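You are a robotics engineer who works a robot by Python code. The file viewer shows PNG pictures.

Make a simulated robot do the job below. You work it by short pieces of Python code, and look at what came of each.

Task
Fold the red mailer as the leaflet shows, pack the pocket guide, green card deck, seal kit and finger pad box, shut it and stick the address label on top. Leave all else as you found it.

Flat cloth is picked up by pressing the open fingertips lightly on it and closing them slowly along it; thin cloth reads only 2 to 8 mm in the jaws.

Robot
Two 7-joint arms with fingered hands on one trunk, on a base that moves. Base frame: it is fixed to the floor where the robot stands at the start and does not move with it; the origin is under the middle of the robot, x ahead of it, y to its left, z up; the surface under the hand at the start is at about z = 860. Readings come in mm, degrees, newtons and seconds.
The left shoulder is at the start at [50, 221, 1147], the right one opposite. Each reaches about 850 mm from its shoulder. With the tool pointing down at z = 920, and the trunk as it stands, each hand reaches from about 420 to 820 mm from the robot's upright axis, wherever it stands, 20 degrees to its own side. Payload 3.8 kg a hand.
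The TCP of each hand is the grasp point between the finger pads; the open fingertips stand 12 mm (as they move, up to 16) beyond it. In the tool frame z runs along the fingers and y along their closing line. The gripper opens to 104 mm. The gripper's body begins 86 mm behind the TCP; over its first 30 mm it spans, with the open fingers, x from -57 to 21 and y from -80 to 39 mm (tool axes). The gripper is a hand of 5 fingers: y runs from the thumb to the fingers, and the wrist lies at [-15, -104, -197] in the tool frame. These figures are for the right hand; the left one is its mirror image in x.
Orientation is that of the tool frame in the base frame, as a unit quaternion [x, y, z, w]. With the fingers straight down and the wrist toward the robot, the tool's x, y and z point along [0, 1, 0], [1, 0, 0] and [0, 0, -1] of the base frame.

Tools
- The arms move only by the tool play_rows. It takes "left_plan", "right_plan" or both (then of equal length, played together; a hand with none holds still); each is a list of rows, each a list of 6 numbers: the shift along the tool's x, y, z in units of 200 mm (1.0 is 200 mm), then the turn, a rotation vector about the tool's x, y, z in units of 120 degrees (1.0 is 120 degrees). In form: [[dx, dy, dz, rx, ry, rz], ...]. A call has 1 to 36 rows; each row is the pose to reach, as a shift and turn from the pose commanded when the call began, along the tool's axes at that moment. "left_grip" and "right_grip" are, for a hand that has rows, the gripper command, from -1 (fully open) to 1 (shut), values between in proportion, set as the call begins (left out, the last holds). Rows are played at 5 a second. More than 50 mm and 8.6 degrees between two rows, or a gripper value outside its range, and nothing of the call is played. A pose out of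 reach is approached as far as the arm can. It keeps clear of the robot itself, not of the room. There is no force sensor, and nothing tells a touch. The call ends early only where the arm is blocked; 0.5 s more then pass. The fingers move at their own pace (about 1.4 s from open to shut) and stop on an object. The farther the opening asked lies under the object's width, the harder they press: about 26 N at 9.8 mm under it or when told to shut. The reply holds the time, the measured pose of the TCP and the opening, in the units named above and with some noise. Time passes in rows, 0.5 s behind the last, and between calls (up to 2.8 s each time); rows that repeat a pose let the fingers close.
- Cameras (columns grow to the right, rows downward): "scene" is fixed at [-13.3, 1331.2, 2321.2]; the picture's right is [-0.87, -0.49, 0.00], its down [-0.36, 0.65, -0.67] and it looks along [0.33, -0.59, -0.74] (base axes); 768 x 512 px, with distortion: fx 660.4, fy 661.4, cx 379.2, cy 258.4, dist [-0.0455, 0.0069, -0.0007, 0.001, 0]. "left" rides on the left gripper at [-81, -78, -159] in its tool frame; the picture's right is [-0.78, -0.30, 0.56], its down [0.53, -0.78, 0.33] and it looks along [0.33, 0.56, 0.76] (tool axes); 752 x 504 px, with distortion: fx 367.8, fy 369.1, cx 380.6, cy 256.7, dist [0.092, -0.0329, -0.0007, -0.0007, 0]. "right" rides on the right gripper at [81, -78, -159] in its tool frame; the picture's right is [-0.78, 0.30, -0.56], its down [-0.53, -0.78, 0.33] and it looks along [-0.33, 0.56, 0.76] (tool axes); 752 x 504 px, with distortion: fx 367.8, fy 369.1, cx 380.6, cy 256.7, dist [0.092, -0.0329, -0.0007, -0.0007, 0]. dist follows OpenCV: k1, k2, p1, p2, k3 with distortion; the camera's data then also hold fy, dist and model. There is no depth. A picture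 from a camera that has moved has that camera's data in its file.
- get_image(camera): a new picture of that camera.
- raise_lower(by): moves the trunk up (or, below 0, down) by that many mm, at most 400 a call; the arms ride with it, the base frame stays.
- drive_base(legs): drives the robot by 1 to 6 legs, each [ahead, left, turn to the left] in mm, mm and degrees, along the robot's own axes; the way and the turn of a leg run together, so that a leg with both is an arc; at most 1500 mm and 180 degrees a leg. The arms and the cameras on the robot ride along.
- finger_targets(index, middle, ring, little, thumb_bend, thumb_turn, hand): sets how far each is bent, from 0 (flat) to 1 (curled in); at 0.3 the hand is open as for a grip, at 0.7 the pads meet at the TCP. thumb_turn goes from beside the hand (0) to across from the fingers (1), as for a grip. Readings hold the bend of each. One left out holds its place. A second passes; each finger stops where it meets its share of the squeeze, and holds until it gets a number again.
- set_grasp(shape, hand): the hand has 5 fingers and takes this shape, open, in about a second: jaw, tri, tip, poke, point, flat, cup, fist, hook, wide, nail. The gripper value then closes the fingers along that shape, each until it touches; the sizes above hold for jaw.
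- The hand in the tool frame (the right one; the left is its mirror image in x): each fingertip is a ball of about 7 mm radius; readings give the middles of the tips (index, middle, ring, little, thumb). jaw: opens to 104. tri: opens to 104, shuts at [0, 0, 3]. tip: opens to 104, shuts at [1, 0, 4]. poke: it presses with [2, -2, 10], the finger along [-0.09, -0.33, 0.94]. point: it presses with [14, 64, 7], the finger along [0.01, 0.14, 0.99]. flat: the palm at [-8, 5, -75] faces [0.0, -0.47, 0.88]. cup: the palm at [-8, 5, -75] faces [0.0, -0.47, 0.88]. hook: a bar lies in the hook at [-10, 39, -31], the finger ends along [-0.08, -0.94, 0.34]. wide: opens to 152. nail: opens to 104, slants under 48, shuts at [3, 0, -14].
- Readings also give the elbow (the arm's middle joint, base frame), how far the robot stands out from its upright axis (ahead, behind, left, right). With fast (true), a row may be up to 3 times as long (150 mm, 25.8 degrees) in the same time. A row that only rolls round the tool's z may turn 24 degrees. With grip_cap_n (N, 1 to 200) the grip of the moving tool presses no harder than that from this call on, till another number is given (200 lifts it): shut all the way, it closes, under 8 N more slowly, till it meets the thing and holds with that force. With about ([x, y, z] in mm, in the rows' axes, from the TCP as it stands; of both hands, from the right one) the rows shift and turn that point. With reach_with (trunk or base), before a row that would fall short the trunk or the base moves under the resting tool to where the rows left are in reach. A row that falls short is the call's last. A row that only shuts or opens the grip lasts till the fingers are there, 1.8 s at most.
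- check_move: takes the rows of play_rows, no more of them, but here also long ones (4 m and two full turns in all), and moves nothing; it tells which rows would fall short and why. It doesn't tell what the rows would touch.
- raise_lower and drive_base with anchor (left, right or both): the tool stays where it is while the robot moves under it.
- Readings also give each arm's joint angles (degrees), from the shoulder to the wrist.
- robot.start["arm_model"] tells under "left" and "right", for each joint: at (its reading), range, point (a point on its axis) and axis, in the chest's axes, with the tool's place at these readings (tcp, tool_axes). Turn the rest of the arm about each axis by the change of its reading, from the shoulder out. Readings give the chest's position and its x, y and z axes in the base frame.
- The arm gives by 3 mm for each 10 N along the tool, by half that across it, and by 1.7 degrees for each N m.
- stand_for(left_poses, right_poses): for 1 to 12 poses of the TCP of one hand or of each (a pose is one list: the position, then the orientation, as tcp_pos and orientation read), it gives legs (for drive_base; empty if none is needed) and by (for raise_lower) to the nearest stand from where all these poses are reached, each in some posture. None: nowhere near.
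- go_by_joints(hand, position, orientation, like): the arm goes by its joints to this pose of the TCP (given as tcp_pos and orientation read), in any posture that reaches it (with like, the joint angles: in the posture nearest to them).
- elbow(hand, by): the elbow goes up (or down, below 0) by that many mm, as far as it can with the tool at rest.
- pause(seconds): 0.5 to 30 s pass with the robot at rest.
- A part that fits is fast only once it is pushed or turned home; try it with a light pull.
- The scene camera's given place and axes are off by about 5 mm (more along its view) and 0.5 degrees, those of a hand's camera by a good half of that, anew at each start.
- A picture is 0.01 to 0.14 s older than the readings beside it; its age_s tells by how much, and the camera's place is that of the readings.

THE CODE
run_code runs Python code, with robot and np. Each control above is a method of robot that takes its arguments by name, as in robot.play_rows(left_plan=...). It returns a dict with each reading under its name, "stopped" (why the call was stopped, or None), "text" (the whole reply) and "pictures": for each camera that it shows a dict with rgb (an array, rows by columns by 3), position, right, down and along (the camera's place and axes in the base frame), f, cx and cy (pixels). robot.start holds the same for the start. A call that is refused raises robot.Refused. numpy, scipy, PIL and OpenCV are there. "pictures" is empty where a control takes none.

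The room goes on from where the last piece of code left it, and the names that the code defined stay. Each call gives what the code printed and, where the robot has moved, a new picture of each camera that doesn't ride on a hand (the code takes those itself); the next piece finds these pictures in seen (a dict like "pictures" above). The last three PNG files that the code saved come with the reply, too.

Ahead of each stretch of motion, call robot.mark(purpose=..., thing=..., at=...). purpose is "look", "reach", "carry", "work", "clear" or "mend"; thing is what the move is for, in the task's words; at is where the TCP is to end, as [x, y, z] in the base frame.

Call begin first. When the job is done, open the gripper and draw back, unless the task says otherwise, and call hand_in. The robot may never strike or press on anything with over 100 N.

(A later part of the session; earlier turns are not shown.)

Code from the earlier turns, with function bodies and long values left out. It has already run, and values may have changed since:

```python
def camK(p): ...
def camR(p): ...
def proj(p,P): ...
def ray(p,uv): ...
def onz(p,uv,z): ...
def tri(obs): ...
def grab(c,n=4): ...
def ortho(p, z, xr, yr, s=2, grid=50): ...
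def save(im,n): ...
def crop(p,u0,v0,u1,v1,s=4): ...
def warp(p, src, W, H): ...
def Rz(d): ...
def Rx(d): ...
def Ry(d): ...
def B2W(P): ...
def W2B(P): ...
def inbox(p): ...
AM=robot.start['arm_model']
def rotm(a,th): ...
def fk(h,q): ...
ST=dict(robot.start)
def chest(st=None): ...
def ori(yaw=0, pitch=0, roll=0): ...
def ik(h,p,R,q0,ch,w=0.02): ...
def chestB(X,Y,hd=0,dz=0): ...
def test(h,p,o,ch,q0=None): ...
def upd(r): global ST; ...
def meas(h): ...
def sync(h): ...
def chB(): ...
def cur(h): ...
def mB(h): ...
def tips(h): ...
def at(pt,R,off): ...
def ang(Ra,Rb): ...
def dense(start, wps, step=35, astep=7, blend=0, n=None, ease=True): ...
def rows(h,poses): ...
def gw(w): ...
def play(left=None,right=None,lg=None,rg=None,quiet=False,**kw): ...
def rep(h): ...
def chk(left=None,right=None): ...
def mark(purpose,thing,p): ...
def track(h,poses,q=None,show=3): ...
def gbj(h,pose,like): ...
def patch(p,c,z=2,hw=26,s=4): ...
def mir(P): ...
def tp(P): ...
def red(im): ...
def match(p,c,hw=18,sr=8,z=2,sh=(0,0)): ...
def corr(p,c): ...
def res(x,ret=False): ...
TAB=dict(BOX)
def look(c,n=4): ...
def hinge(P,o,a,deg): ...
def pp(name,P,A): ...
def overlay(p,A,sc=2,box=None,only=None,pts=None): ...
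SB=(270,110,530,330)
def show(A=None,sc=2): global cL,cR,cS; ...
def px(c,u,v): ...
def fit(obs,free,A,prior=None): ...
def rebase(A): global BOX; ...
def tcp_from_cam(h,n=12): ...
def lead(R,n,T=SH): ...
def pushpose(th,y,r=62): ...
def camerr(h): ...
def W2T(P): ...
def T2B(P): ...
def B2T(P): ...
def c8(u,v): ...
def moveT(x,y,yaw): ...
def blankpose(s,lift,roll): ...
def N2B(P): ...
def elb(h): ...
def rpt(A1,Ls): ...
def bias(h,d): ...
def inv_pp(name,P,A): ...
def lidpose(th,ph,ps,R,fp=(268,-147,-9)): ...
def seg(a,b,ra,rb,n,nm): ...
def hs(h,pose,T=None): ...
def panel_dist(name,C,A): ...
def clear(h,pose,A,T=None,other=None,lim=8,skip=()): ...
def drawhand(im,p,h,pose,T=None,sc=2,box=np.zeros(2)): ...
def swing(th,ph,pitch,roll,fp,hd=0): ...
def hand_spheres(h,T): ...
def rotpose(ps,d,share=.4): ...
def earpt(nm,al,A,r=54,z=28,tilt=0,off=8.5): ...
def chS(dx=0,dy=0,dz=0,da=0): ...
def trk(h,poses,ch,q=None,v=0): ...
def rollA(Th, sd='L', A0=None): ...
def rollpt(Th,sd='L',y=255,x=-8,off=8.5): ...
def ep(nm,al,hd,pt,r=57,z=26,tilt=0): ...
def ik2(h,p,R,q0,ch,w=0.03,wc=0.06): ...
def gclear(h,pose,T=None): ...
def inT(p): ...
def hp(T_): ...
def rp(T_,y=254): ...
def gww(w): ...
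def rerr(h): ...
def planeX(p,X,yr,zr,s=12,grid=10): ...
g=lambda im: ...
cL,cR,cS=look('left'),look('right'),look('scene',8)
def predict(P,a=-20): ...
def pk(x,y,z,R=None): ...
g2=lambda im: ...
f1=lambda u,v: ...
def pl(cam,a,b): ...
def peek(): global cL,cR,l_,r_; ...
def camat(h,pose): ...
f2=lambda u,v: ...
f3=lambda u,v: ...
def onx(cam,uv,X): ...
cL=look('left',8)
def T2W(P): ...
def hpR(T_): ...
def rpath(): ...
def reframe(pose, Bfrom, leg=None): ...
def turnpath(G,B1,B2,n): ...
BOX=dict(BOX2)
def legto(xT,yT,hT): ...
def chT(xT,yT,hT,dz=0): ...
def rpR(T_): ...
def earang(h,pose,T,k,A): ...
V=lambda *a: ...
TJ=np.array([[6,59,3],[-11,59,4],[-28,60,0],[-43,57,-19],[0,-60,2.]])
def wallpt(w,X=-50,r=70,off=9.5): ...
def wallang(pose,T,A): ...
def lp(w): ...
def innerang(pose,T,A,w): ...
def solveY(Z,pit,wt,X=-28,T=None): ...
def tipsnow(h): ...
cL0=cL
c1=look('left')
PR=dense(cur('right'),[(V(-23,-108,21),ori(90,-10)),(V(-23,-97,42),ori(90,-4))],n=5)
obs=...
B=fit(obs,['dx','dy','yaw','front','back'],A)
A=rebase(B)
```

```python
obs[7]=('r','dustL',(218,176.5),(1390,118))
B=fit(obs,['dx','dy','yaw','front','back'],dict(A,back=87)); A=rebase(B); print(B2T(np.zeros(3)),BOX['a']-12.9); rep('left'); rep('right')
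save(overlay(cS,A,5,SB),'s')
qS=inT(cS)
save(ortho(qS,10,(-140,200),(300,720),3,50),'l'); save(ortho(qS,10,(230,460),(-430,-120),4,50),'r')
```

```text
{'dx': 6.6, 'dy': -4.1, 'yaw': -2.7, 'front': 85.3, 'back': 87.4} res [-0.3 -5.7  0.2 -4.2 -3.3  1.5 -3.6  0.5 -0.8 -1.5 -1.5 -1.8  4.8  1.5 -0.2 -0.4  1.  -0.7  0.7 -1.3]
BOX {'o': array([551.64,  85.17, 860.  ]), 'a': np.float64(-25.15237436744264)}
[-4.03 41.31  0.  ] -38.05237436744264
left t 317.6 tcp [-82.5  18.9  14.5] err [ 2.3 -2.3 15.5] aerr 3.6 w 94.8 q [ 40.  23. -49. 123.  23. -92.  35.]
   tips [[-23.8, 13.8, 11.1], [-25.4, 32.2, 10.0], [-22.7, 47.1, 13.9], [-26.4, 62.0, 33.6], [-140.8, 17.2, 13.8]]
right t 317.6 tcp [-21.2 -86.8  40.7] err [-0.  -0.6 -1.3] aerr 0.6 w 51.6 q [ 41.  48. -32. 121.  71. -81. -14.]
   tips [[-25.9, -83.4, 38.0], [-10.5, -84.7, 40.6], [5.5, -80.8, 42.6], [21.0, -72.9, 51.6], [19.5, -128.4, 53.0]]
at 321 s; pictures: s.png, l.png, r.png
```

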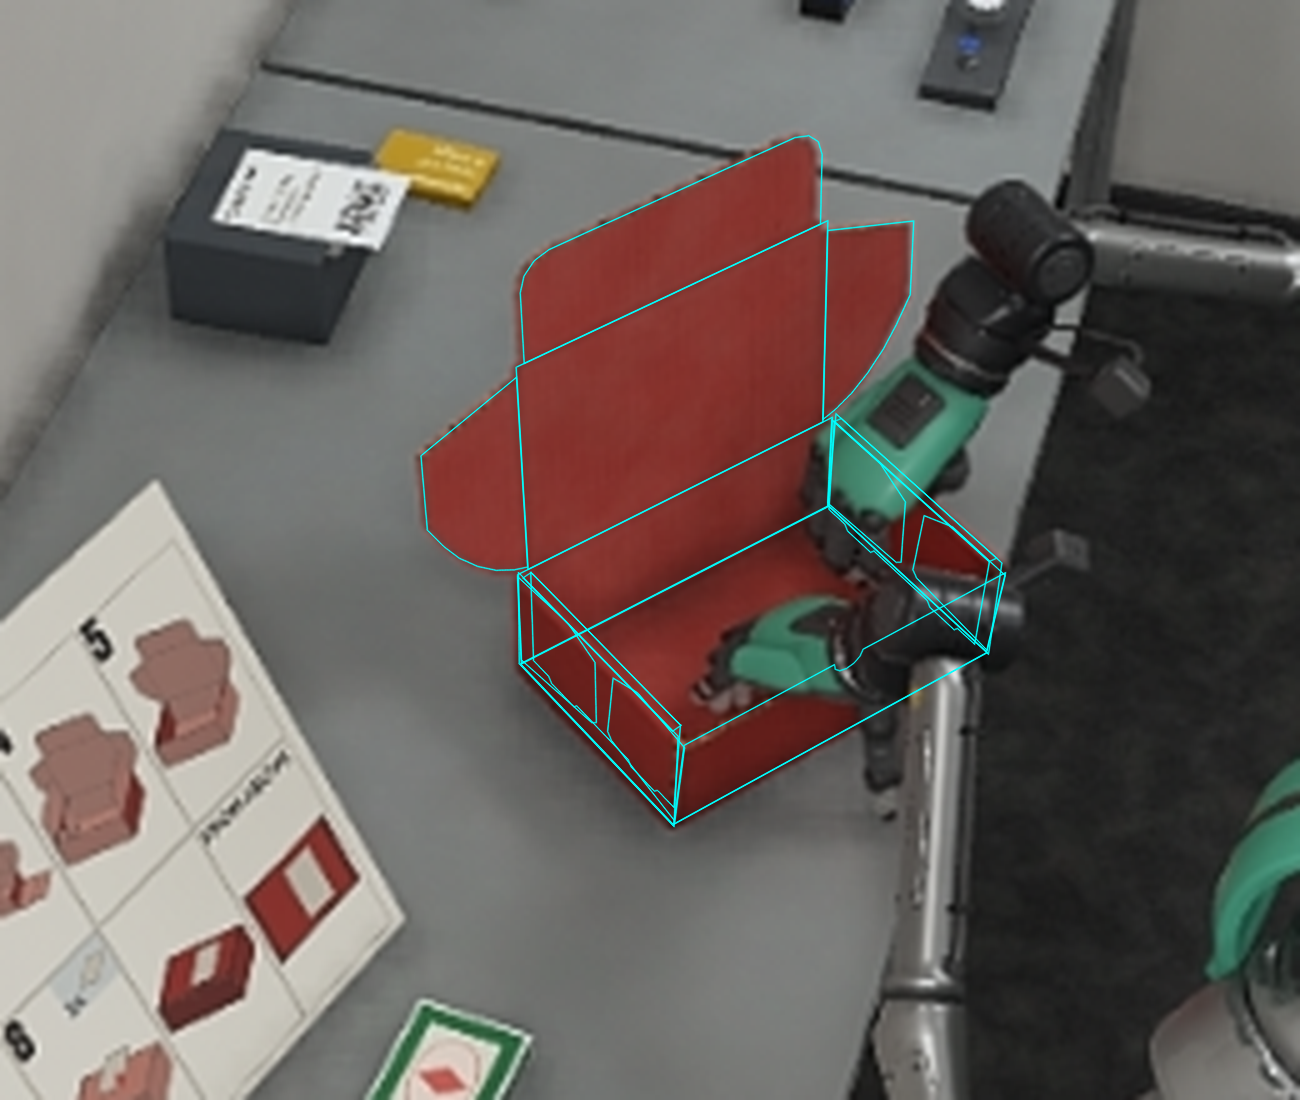

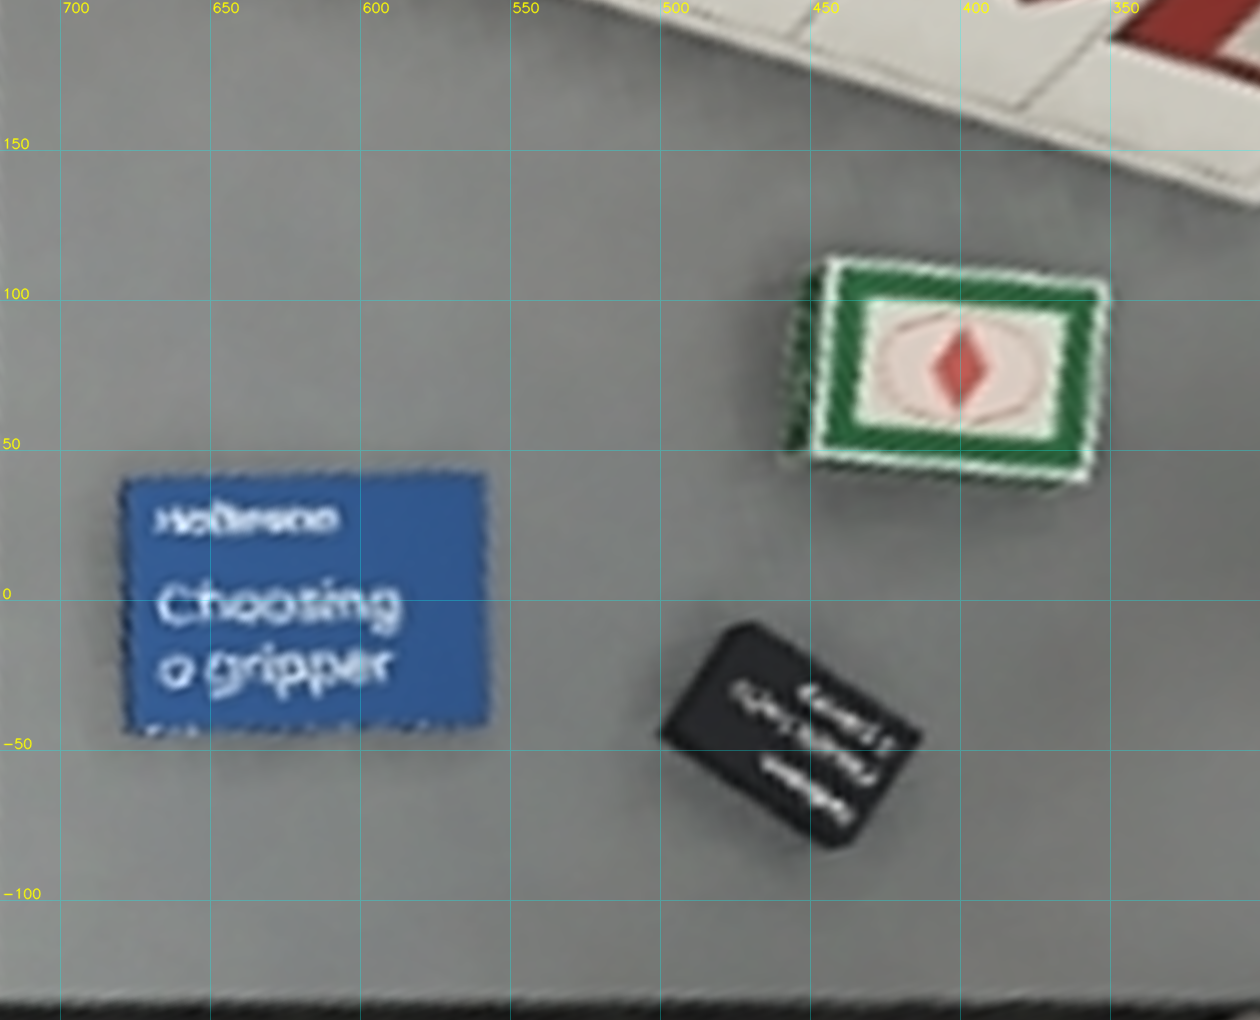

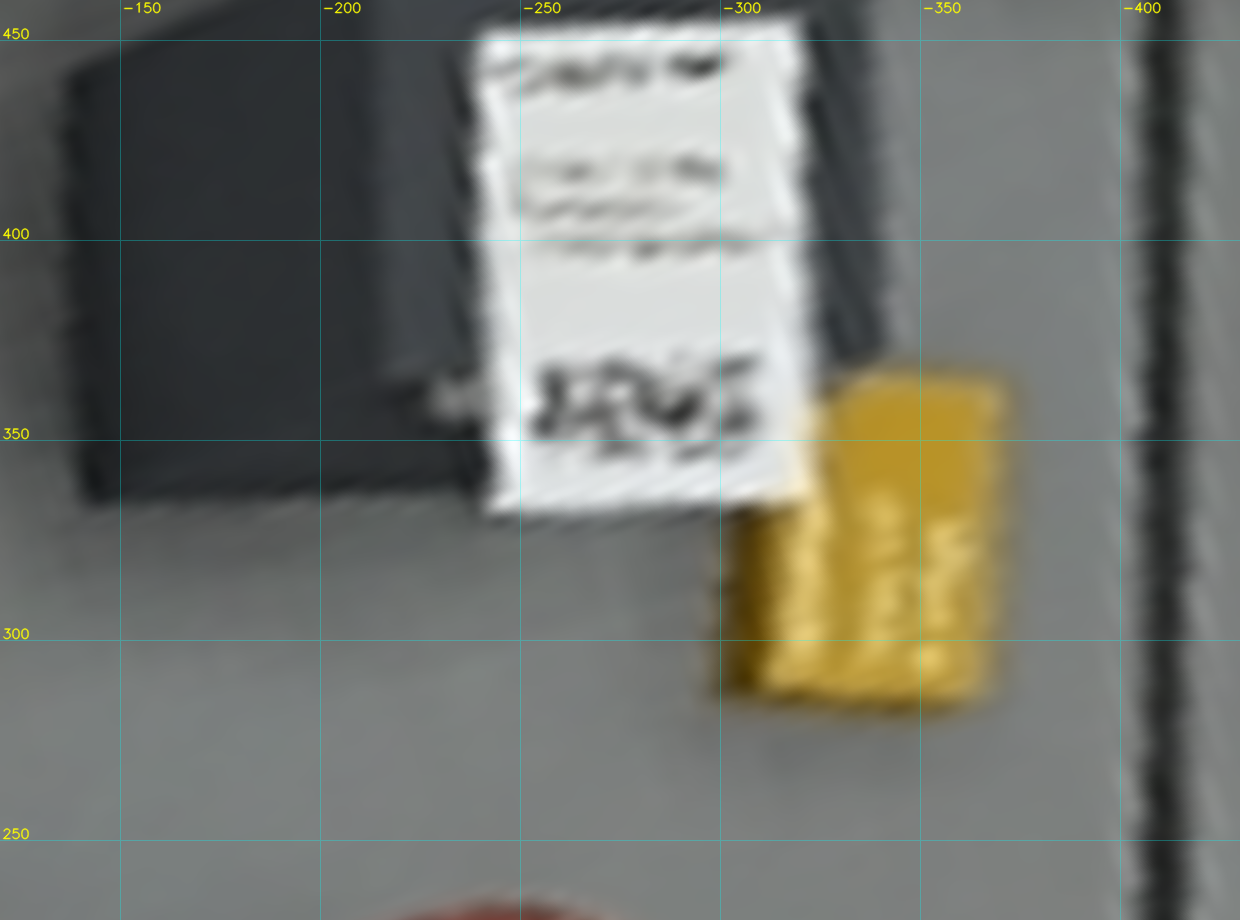

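```python
def hsk(h,yaw,tilt=0):
    # handshake: fingers level along heading yaw, thumb side toward the robot/middle, index on top; tilt>0 fingers dip
    z=V(np.cos(np.radians(yaw))*np.cos(np.radians(tilt)),np.sin(np.radians(yaw))*np.cos(np.radians(tilt)),-np.sin(np.radians(tilt)))
    y=V(np.sin(np.radians(yaw)),-np.cos(np.radians(yaw)),0)*(1 if h=='right' else -1)
    return np.c_[np.cross(y,z),y,z]
BOX0=dict(BOX)
def futbox(xT,yT,aT=0): return {'o':T2W([xT,yT,0]),'a':TAB['a']+aT}
def test(xb,yb,xs,ys,hs_=0,dz=0):
    global BOX
    BOX=futbox(xb,yb); ch=chT(xs,ys,hs_,dz); tb=lambda *a: T2B(V(*a))
    qL=np.array([40,20,-56,126,16,-92,40.]);qR=np.array([40,20,-50,120,20,-90,-30.])
    L=[('guide',tb(-1,614,7),ori(1,0)),('deck',tb(78,396,9),ori(-5,0)),('pad',tb(-48,450,8),ori(-34,0)),('put',V(-2,30,10),ori(0,0)),('over',V(-2,60,130),ori(0,0)),
       ('hs90',V(85,150,165),hsk('left',-90)),('hs60',V(40,130,165),hsk('left',-60)),('hs45',V(30,75,165),hsk('left',-50)),('tk0',V(88,0,275),ori(0,20)),('tk1',V(35,0,222),ori(0,90)),('push',V(-80,0,100),ori(0,55))]
    Rr=[('kit',tb(325,-330,7),ori(-4,0)),('put',V(0,-50,10),ori(0,0)),('hs90',V(85,-150,165),hsk('right',90)),('hs60',V(40,-130,165),hsk('right',60)),('hs45',V(30,-75,165),hsk('right',50)),('stop',V(100,-30,45),ori(90,45)),('lab',tb(320,-215,74),ori(2,62)),('lay',V(-45,-20,100),ori(0,55))]
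    for h,S,q in(('left',L,qL),('right',Rr,qR)):
        for n,p,R in S:
            q1,e=ik(h,p,R,q,ch); print(h,n,'e%.1f'%e,q1.round())
    BOX=dict(BOX0)
try: test(75,30,-420,0)
finally: BOX=dict(BOX0)
print(AM['left']['range'],AM['right']['range'])
```

```text
left guide e0.0 [ 12.  41.  43.  86.  50. -86. -33.]
left deck e0.0 [ 12.  41.  14. 109.  45. -80.  -2.]
left pad e0.0 [   4.   27.   44.  112.   61. -104.  -49.]
left put e0.0 [ 41.  24. -44. 117.  14. -96.  49.]
left over e0.0 [  53.   23.  -35.  121.   25. -112.   44.]
left hs90 e0.0 [ 31.   7.  20.  92.  81. -77.  27.]
left hs60 e0.0 [  5.  -1.  12. 127.  51. -47.  49.]
left hs45 e0.0 [ -3. -10.  -3. 133.  20. -37.  63.]
left tk0 e0.0 [  74.   11.  -39.  104.   15. -103.   42.]
left tk1 e0.0 [ 54.  34. -77. 118. -75. -77.  95.]
left push e0.0 [ 35.  36. -78. 139. -57. -88.  75.]
right kit e0.0 [ 71.  20. -24.  38.  29. -60.   2.]
right put e0.0 [ 29.   0. -33. 112.  -9. -98.  31.]
right hs90 e0.0 [ 30.  -3.  17.  97.  72. -75.  28.]
right hs60 e0.0 [  4. -21.   7. 128.  40. -51.  39.]
right hs45 e0.0 [ -5. -21. -12. 130.   9. -33.  59.]
right stop e0.0 [ 54.  -1.  -0.  50.  82. -90. -84.]
right lab e0.0 [ 31.   3.  -1.  80.  25.  -4. -22.]
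right lay e0.0 [ 26.  22. -67. 128. -59. -78.  67.]
[[-66.0, 170.0], [-23.0, 147.0], [-147.0, 147.0], [2.0, 144.0], [-164.0, 164.0], [-115.0, 115.0], [-172.0, 172.0]] [[-66.0, 170.0], [-23.0, 147.0], [-147.0, 147.0], [2.0, 144.0], [-164.0, 164.0], [-115.0, 115.0], [-172.0, 172.0]]
at 321 s; pictures: none, as the robot has not moved
```

```python
def oT(yaw,pitch=0,roll=0): return Rz(TAB['a']-BOX['a'])@ori(yaw,pitch,roll)
def pT(x,y,z,yaw=0,pitch=0,roll=0): return (T2B(V(x,y,z)),oT(yaw,pitch,roll))
r0=cur('right')
PR=dense(r0,[(V(-22,-96,70),ori(90,2)),(V(-26,-112,112),ori(88,10)),(V(-40,-190,150),ori(75,15)),pT(-130,-190,170,15,15)],step=32,astep=7,blend=0.5)
l0=cur('left')
G=(V(-81,16,50),ori(-7,16))
PL=dense(l0,[(V(-82,18,22),ori(-1,1)),G],step=14,astep=5,blend=0.4)
PL=[l0]*2+PL
T80=TJ*[1,.78,1]
for q in PR[::2]: print(q[0].round(),clear('right',q,A,T80,hs('left',G),3))
Q,E=trk('right',PR,chB());print(len(PR),len(PL),E.max(),Q[-1].round())
B2=futbox(75,30); TP=turnpath((G[0]+V(0,0,2),G[1]),BOX,B2,12)
Q,E=trk('left',PL+TP,chB());print(E.max(),Q[-1].round())
```

```text
[-22. -91.  56.] {'thumbM>sideR-': 0, 'thumbM>stripR-': 0, 'indexP>>indexM': 22}
[ -26. -115.  111.] {}
[ -36. -167.  139.] {}
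[ -14. -212.  156.] {}
[  32. -250.  167.] {}
10 8 0.4568961371765677 [ -1.  50.  38. 136.  76. -82.  -2.]
0.0014971817517579256 [ 43.   4. -56. 111. -15. -99.  56.]
at 321 s; pictures: none, as the robot has not moved
```

```python
mark('clear','right wall of the mailer',PR[-1][0])
play(left=PL,right=PR,rg=gww(100))
mark('reach','front wall of the mailer',G[0])
play(left=[G],lg=1,grip_cap_n=200); print(ST['left_bend'],ST['left_fingertips'])
show(A)
```

```text
left t 323.6 tcp [-82.6  15.3  50.7] err [-1.6 -0.7  0.7] aerr 0.3 w 94.7 q [ 35.  32. -47. 134.  20. -75.  32.]
   tips [[-26.5, 2.4, 63.9], [-23.4, 19.2, 63.3], [-21.7, 35.4, 66.9], [-28.7, 51.4, 84.8], [-139.2, 21.7, 33.4]]
right t 323.6 tcp [  40.5 -260.5  171.9] err [-2.8 -0.7  1.9] aerr 0.2 w 102.2 q [ -8.  54.  42. 137.  79. -77.  -1.]
   tips [[68.4, -212.5, 184.2], [82.8, -221.9, 182.8], [95.8, -232.7, 187.0], [102.7, -247.6, 202.8], [7.7, -304.8, 154.7]]
left t 328.1 tcp [-82.5  15.3  50.2] err [-1.5 -0.7  0.2] aerr 0.3 w 0.5 q [ 35.  32. -47. 134.  20. -75.  32.]
   tips [[-77.5, 12.0, 48.6], [-78.6, 22.9, 47.3], [-82.5, 42.7, 50.7], [-78.6, 57.8, 61.5], [-88.9, 15.0, 46.6]]
[0.71, 0.71, 0.72, 0.72, 0.68, 1.0] [[-2.7, 4.7, 3.0], [8.0, 2.0, 3.6], [27.2, -3.0, -1.4], [42.6, 2.0, -11.2], [-1.1, -7.1, 1.7]]
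at 328 s; pictures: scene, l.png, r.png, s.png
```

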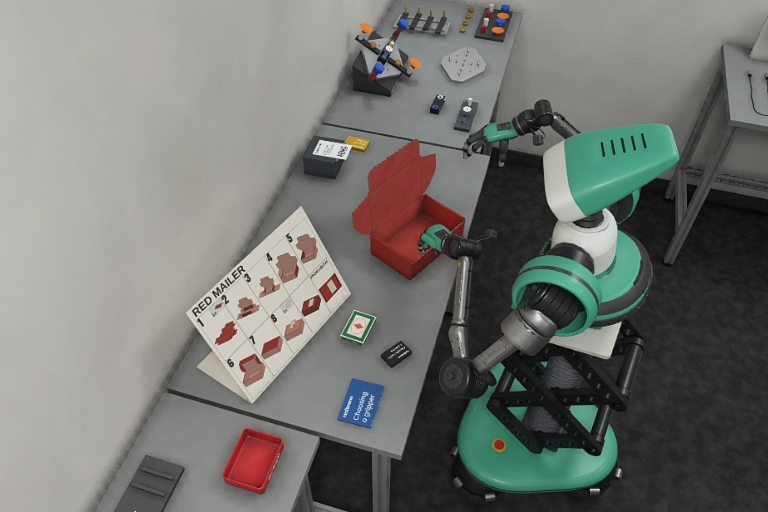

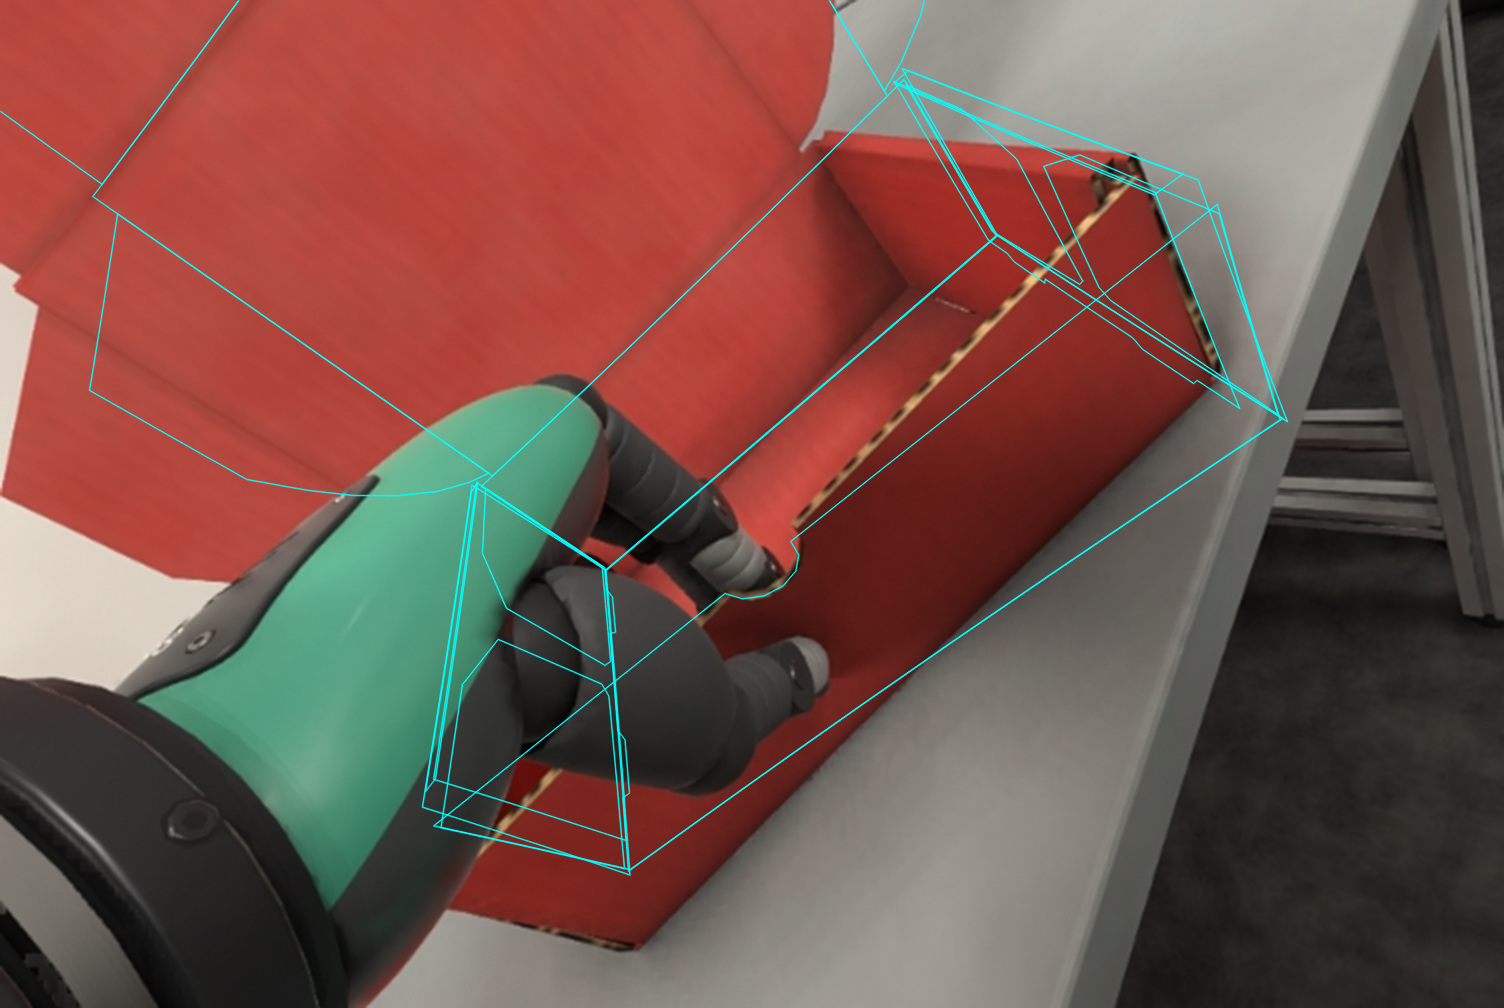

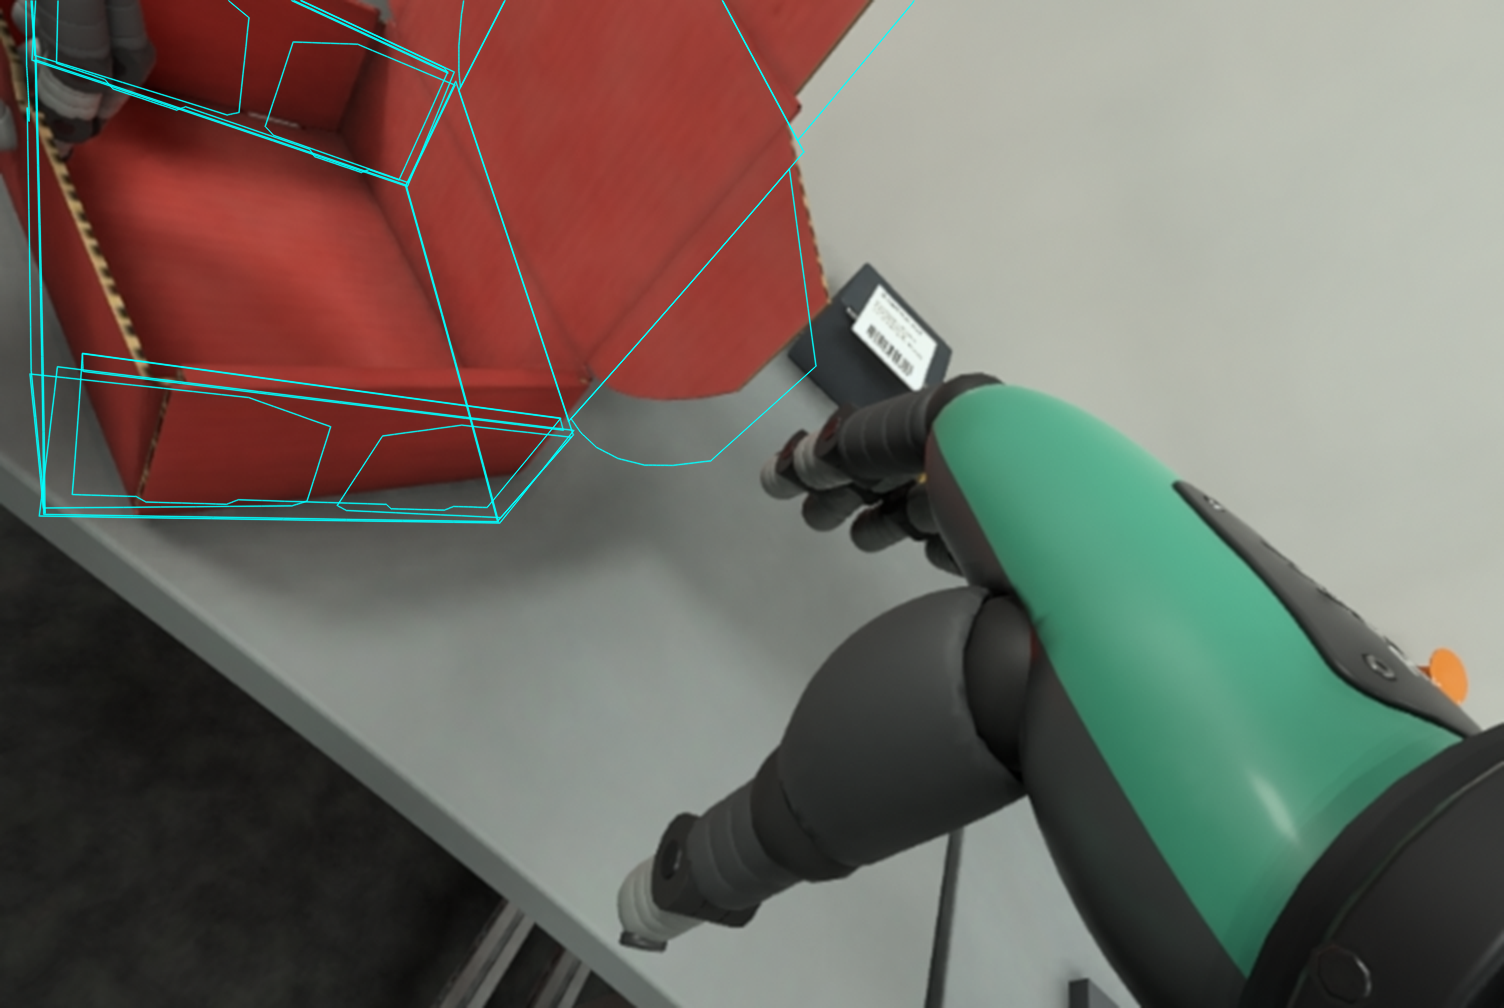

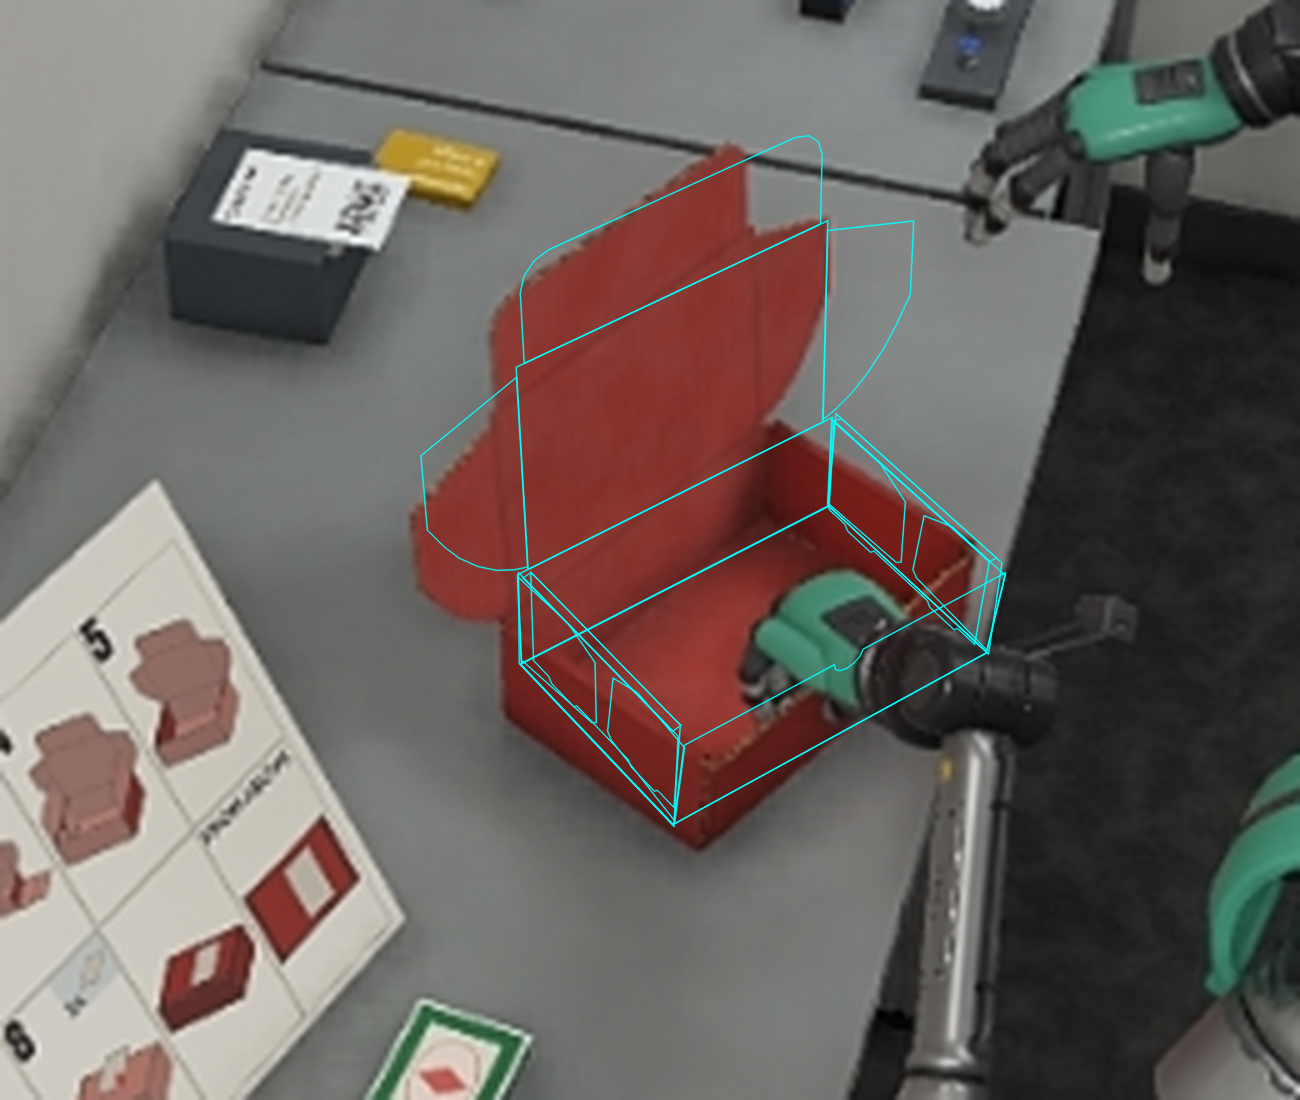

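```python
obs=[('l','base',(-77.5,-120),(1216,380)),('l','front',(-152,-118),(1136,180)),('l','base',(-78,121),(640,950)),('l','front',(-152,-10.5),(797,527)),('l','base',(76,-114),(910,288)),('l','dustL',(273,176.5),(3,494)),
('r','base',(-78.5,-122),(137,512)),('r','base',(76,114),(340,133)),('r','dustR',(273,-176.5),(829,300)),('s','dustR',(273,-176.5),(828,216)),('s','dustL',(273,176.5),(410,516)),('s','base',(-78,122),(698,852)),('s','base',(78,122),(503,714))]
B=fit(obs,['dx','dy','yaw','front','back','tx','ty','dz'],dict(A,yaw=13,dy=15))
save(overlay(cL,B,2),'l');save(overlay(cS,B,5,SB),'s')
```

```text
{'dx': -2.2, 'dy': 15.0, 'yaw': 11.7, 'front': 86.0, 'back': 86.2, 'tx': 0.1, 'ty': 0.4, 'dz': -1.7} res [ 0.2 -0.2 -0.2 -0.2 -1.1  1.  -1.3  1.9  0.4 -0.7 -1.2  2.   0.1  5.   2.2  3.9  3.8  4.8 -0.7 -0.3 -0.1 -0.1  0.3  0.2  0.   0.4]
at 328 s; pictures: l.png, s.png
```

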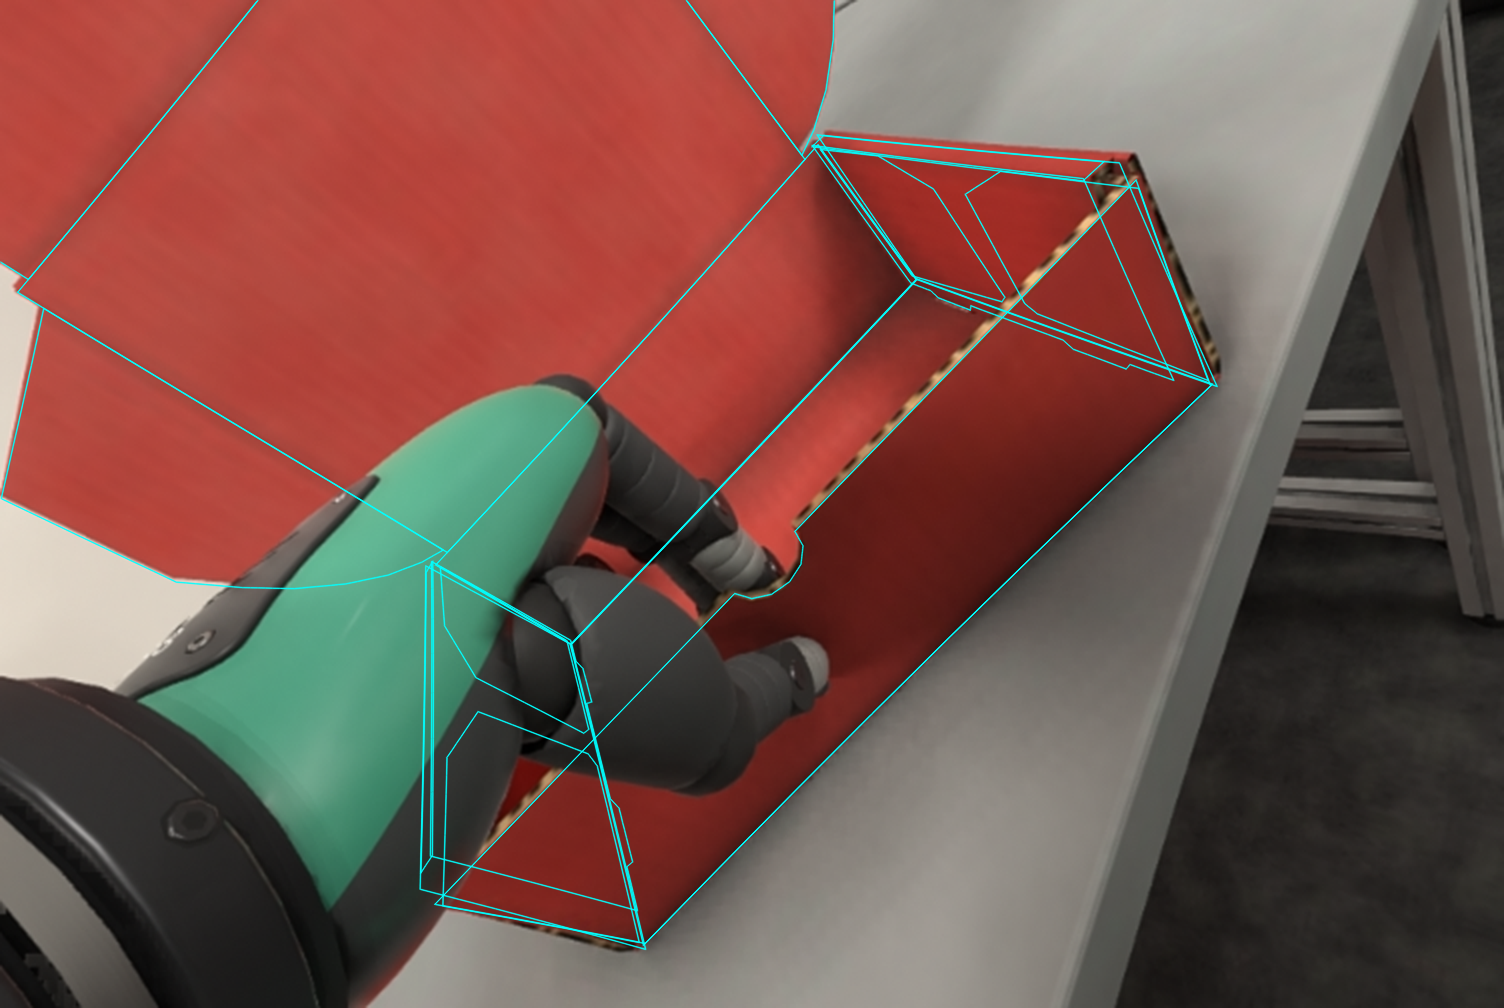

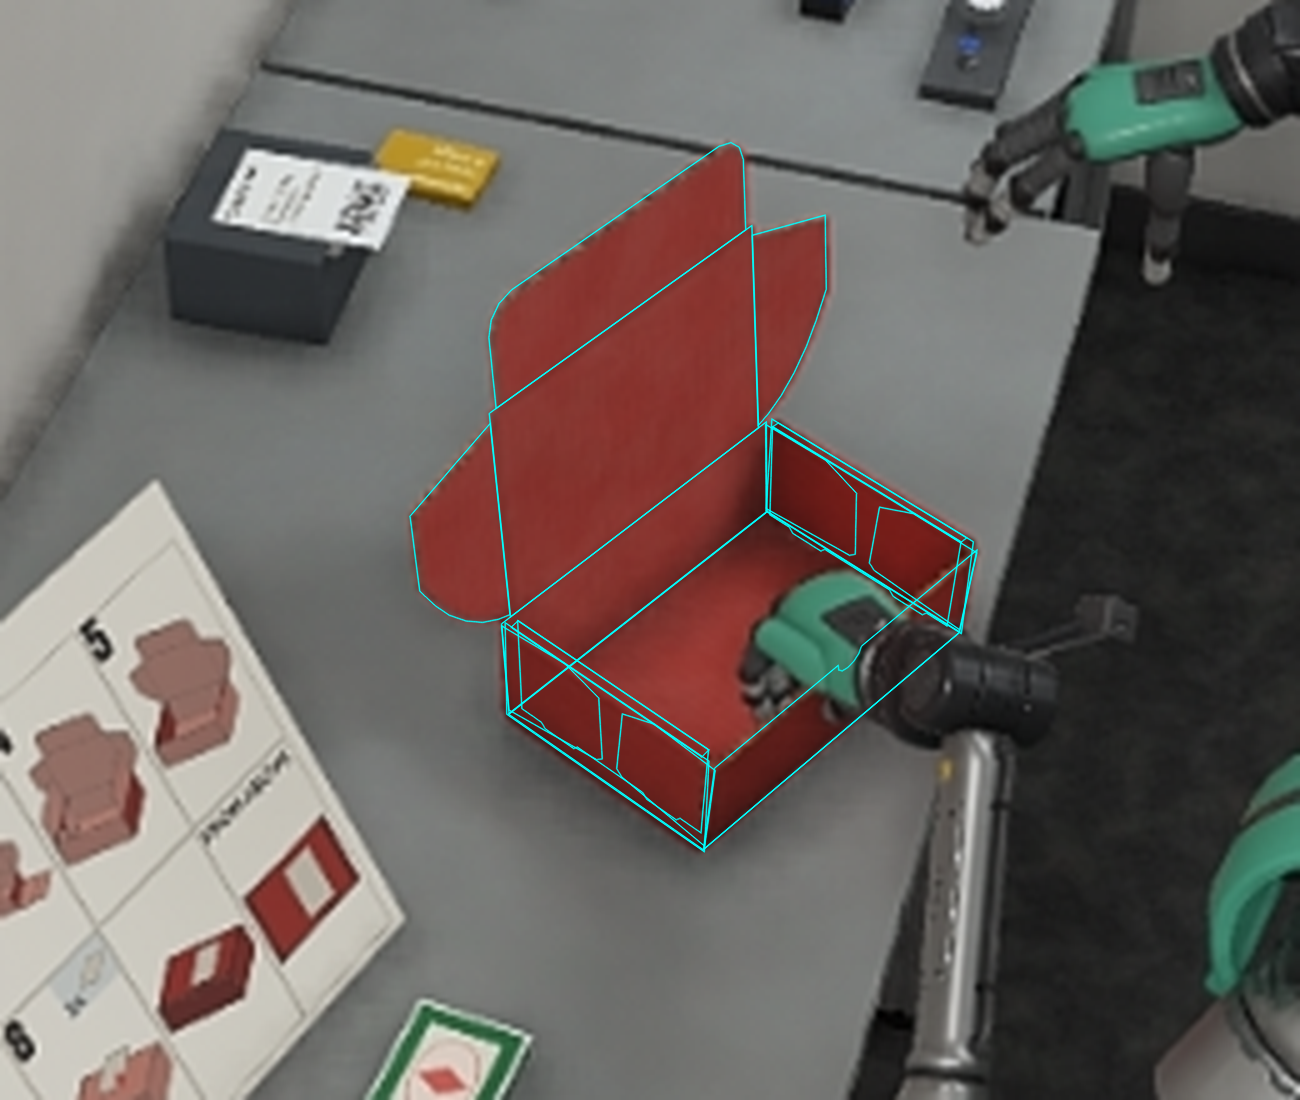

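```python
A=rebase(dict(B,tx=0,ty=0,dz=0)); G=cur('left'); print(G[0],B2T(np.zeros(3)))
B2=futbox(75,30,1.5); G2=(G[0]+V(0,0,2),G[1])
TP=dense(G,[G2]+turnpath(G2,BOX,B2,4),step=14,astep=3.5)
Q,E=trk('left',TP,chB());print(len(TP),E.max(),Q[-1].round())
mark('carry','red mailer',TP[-1][0])
play(left=TP)
BOXp=dict(BOX); BOX=futbox(75,30,0); show(A)
```

```text
BOX {'o': array([556.03,  99.67, 860.  ]), 'a': np.float64(-13.425413117667773)}
[-76.97  17.    50.  ] [ 3.49 54.47  0.  ]
10 0.001390198625738006 [ 43.   9. -55. 114.  -6. -92.  50.]
left t 330.6 tcp [ -0.1 -11.2  52.7] err [ 0.9 -0.1  0.7] aerr 0.4 w 0.0 q [ 43.   8. -55. 114.  -7. -92.  50.]
   tips [[8.1, -17.2, 50.1], [1.5, 1.0, 49.9], [-5.5, 15.4, 52.4], [-8.3, 30.6, 64.0], [-6.2, -13.3, 49.1]]
at 331 s; pictures: scene, l.png, r.png, s.png
```

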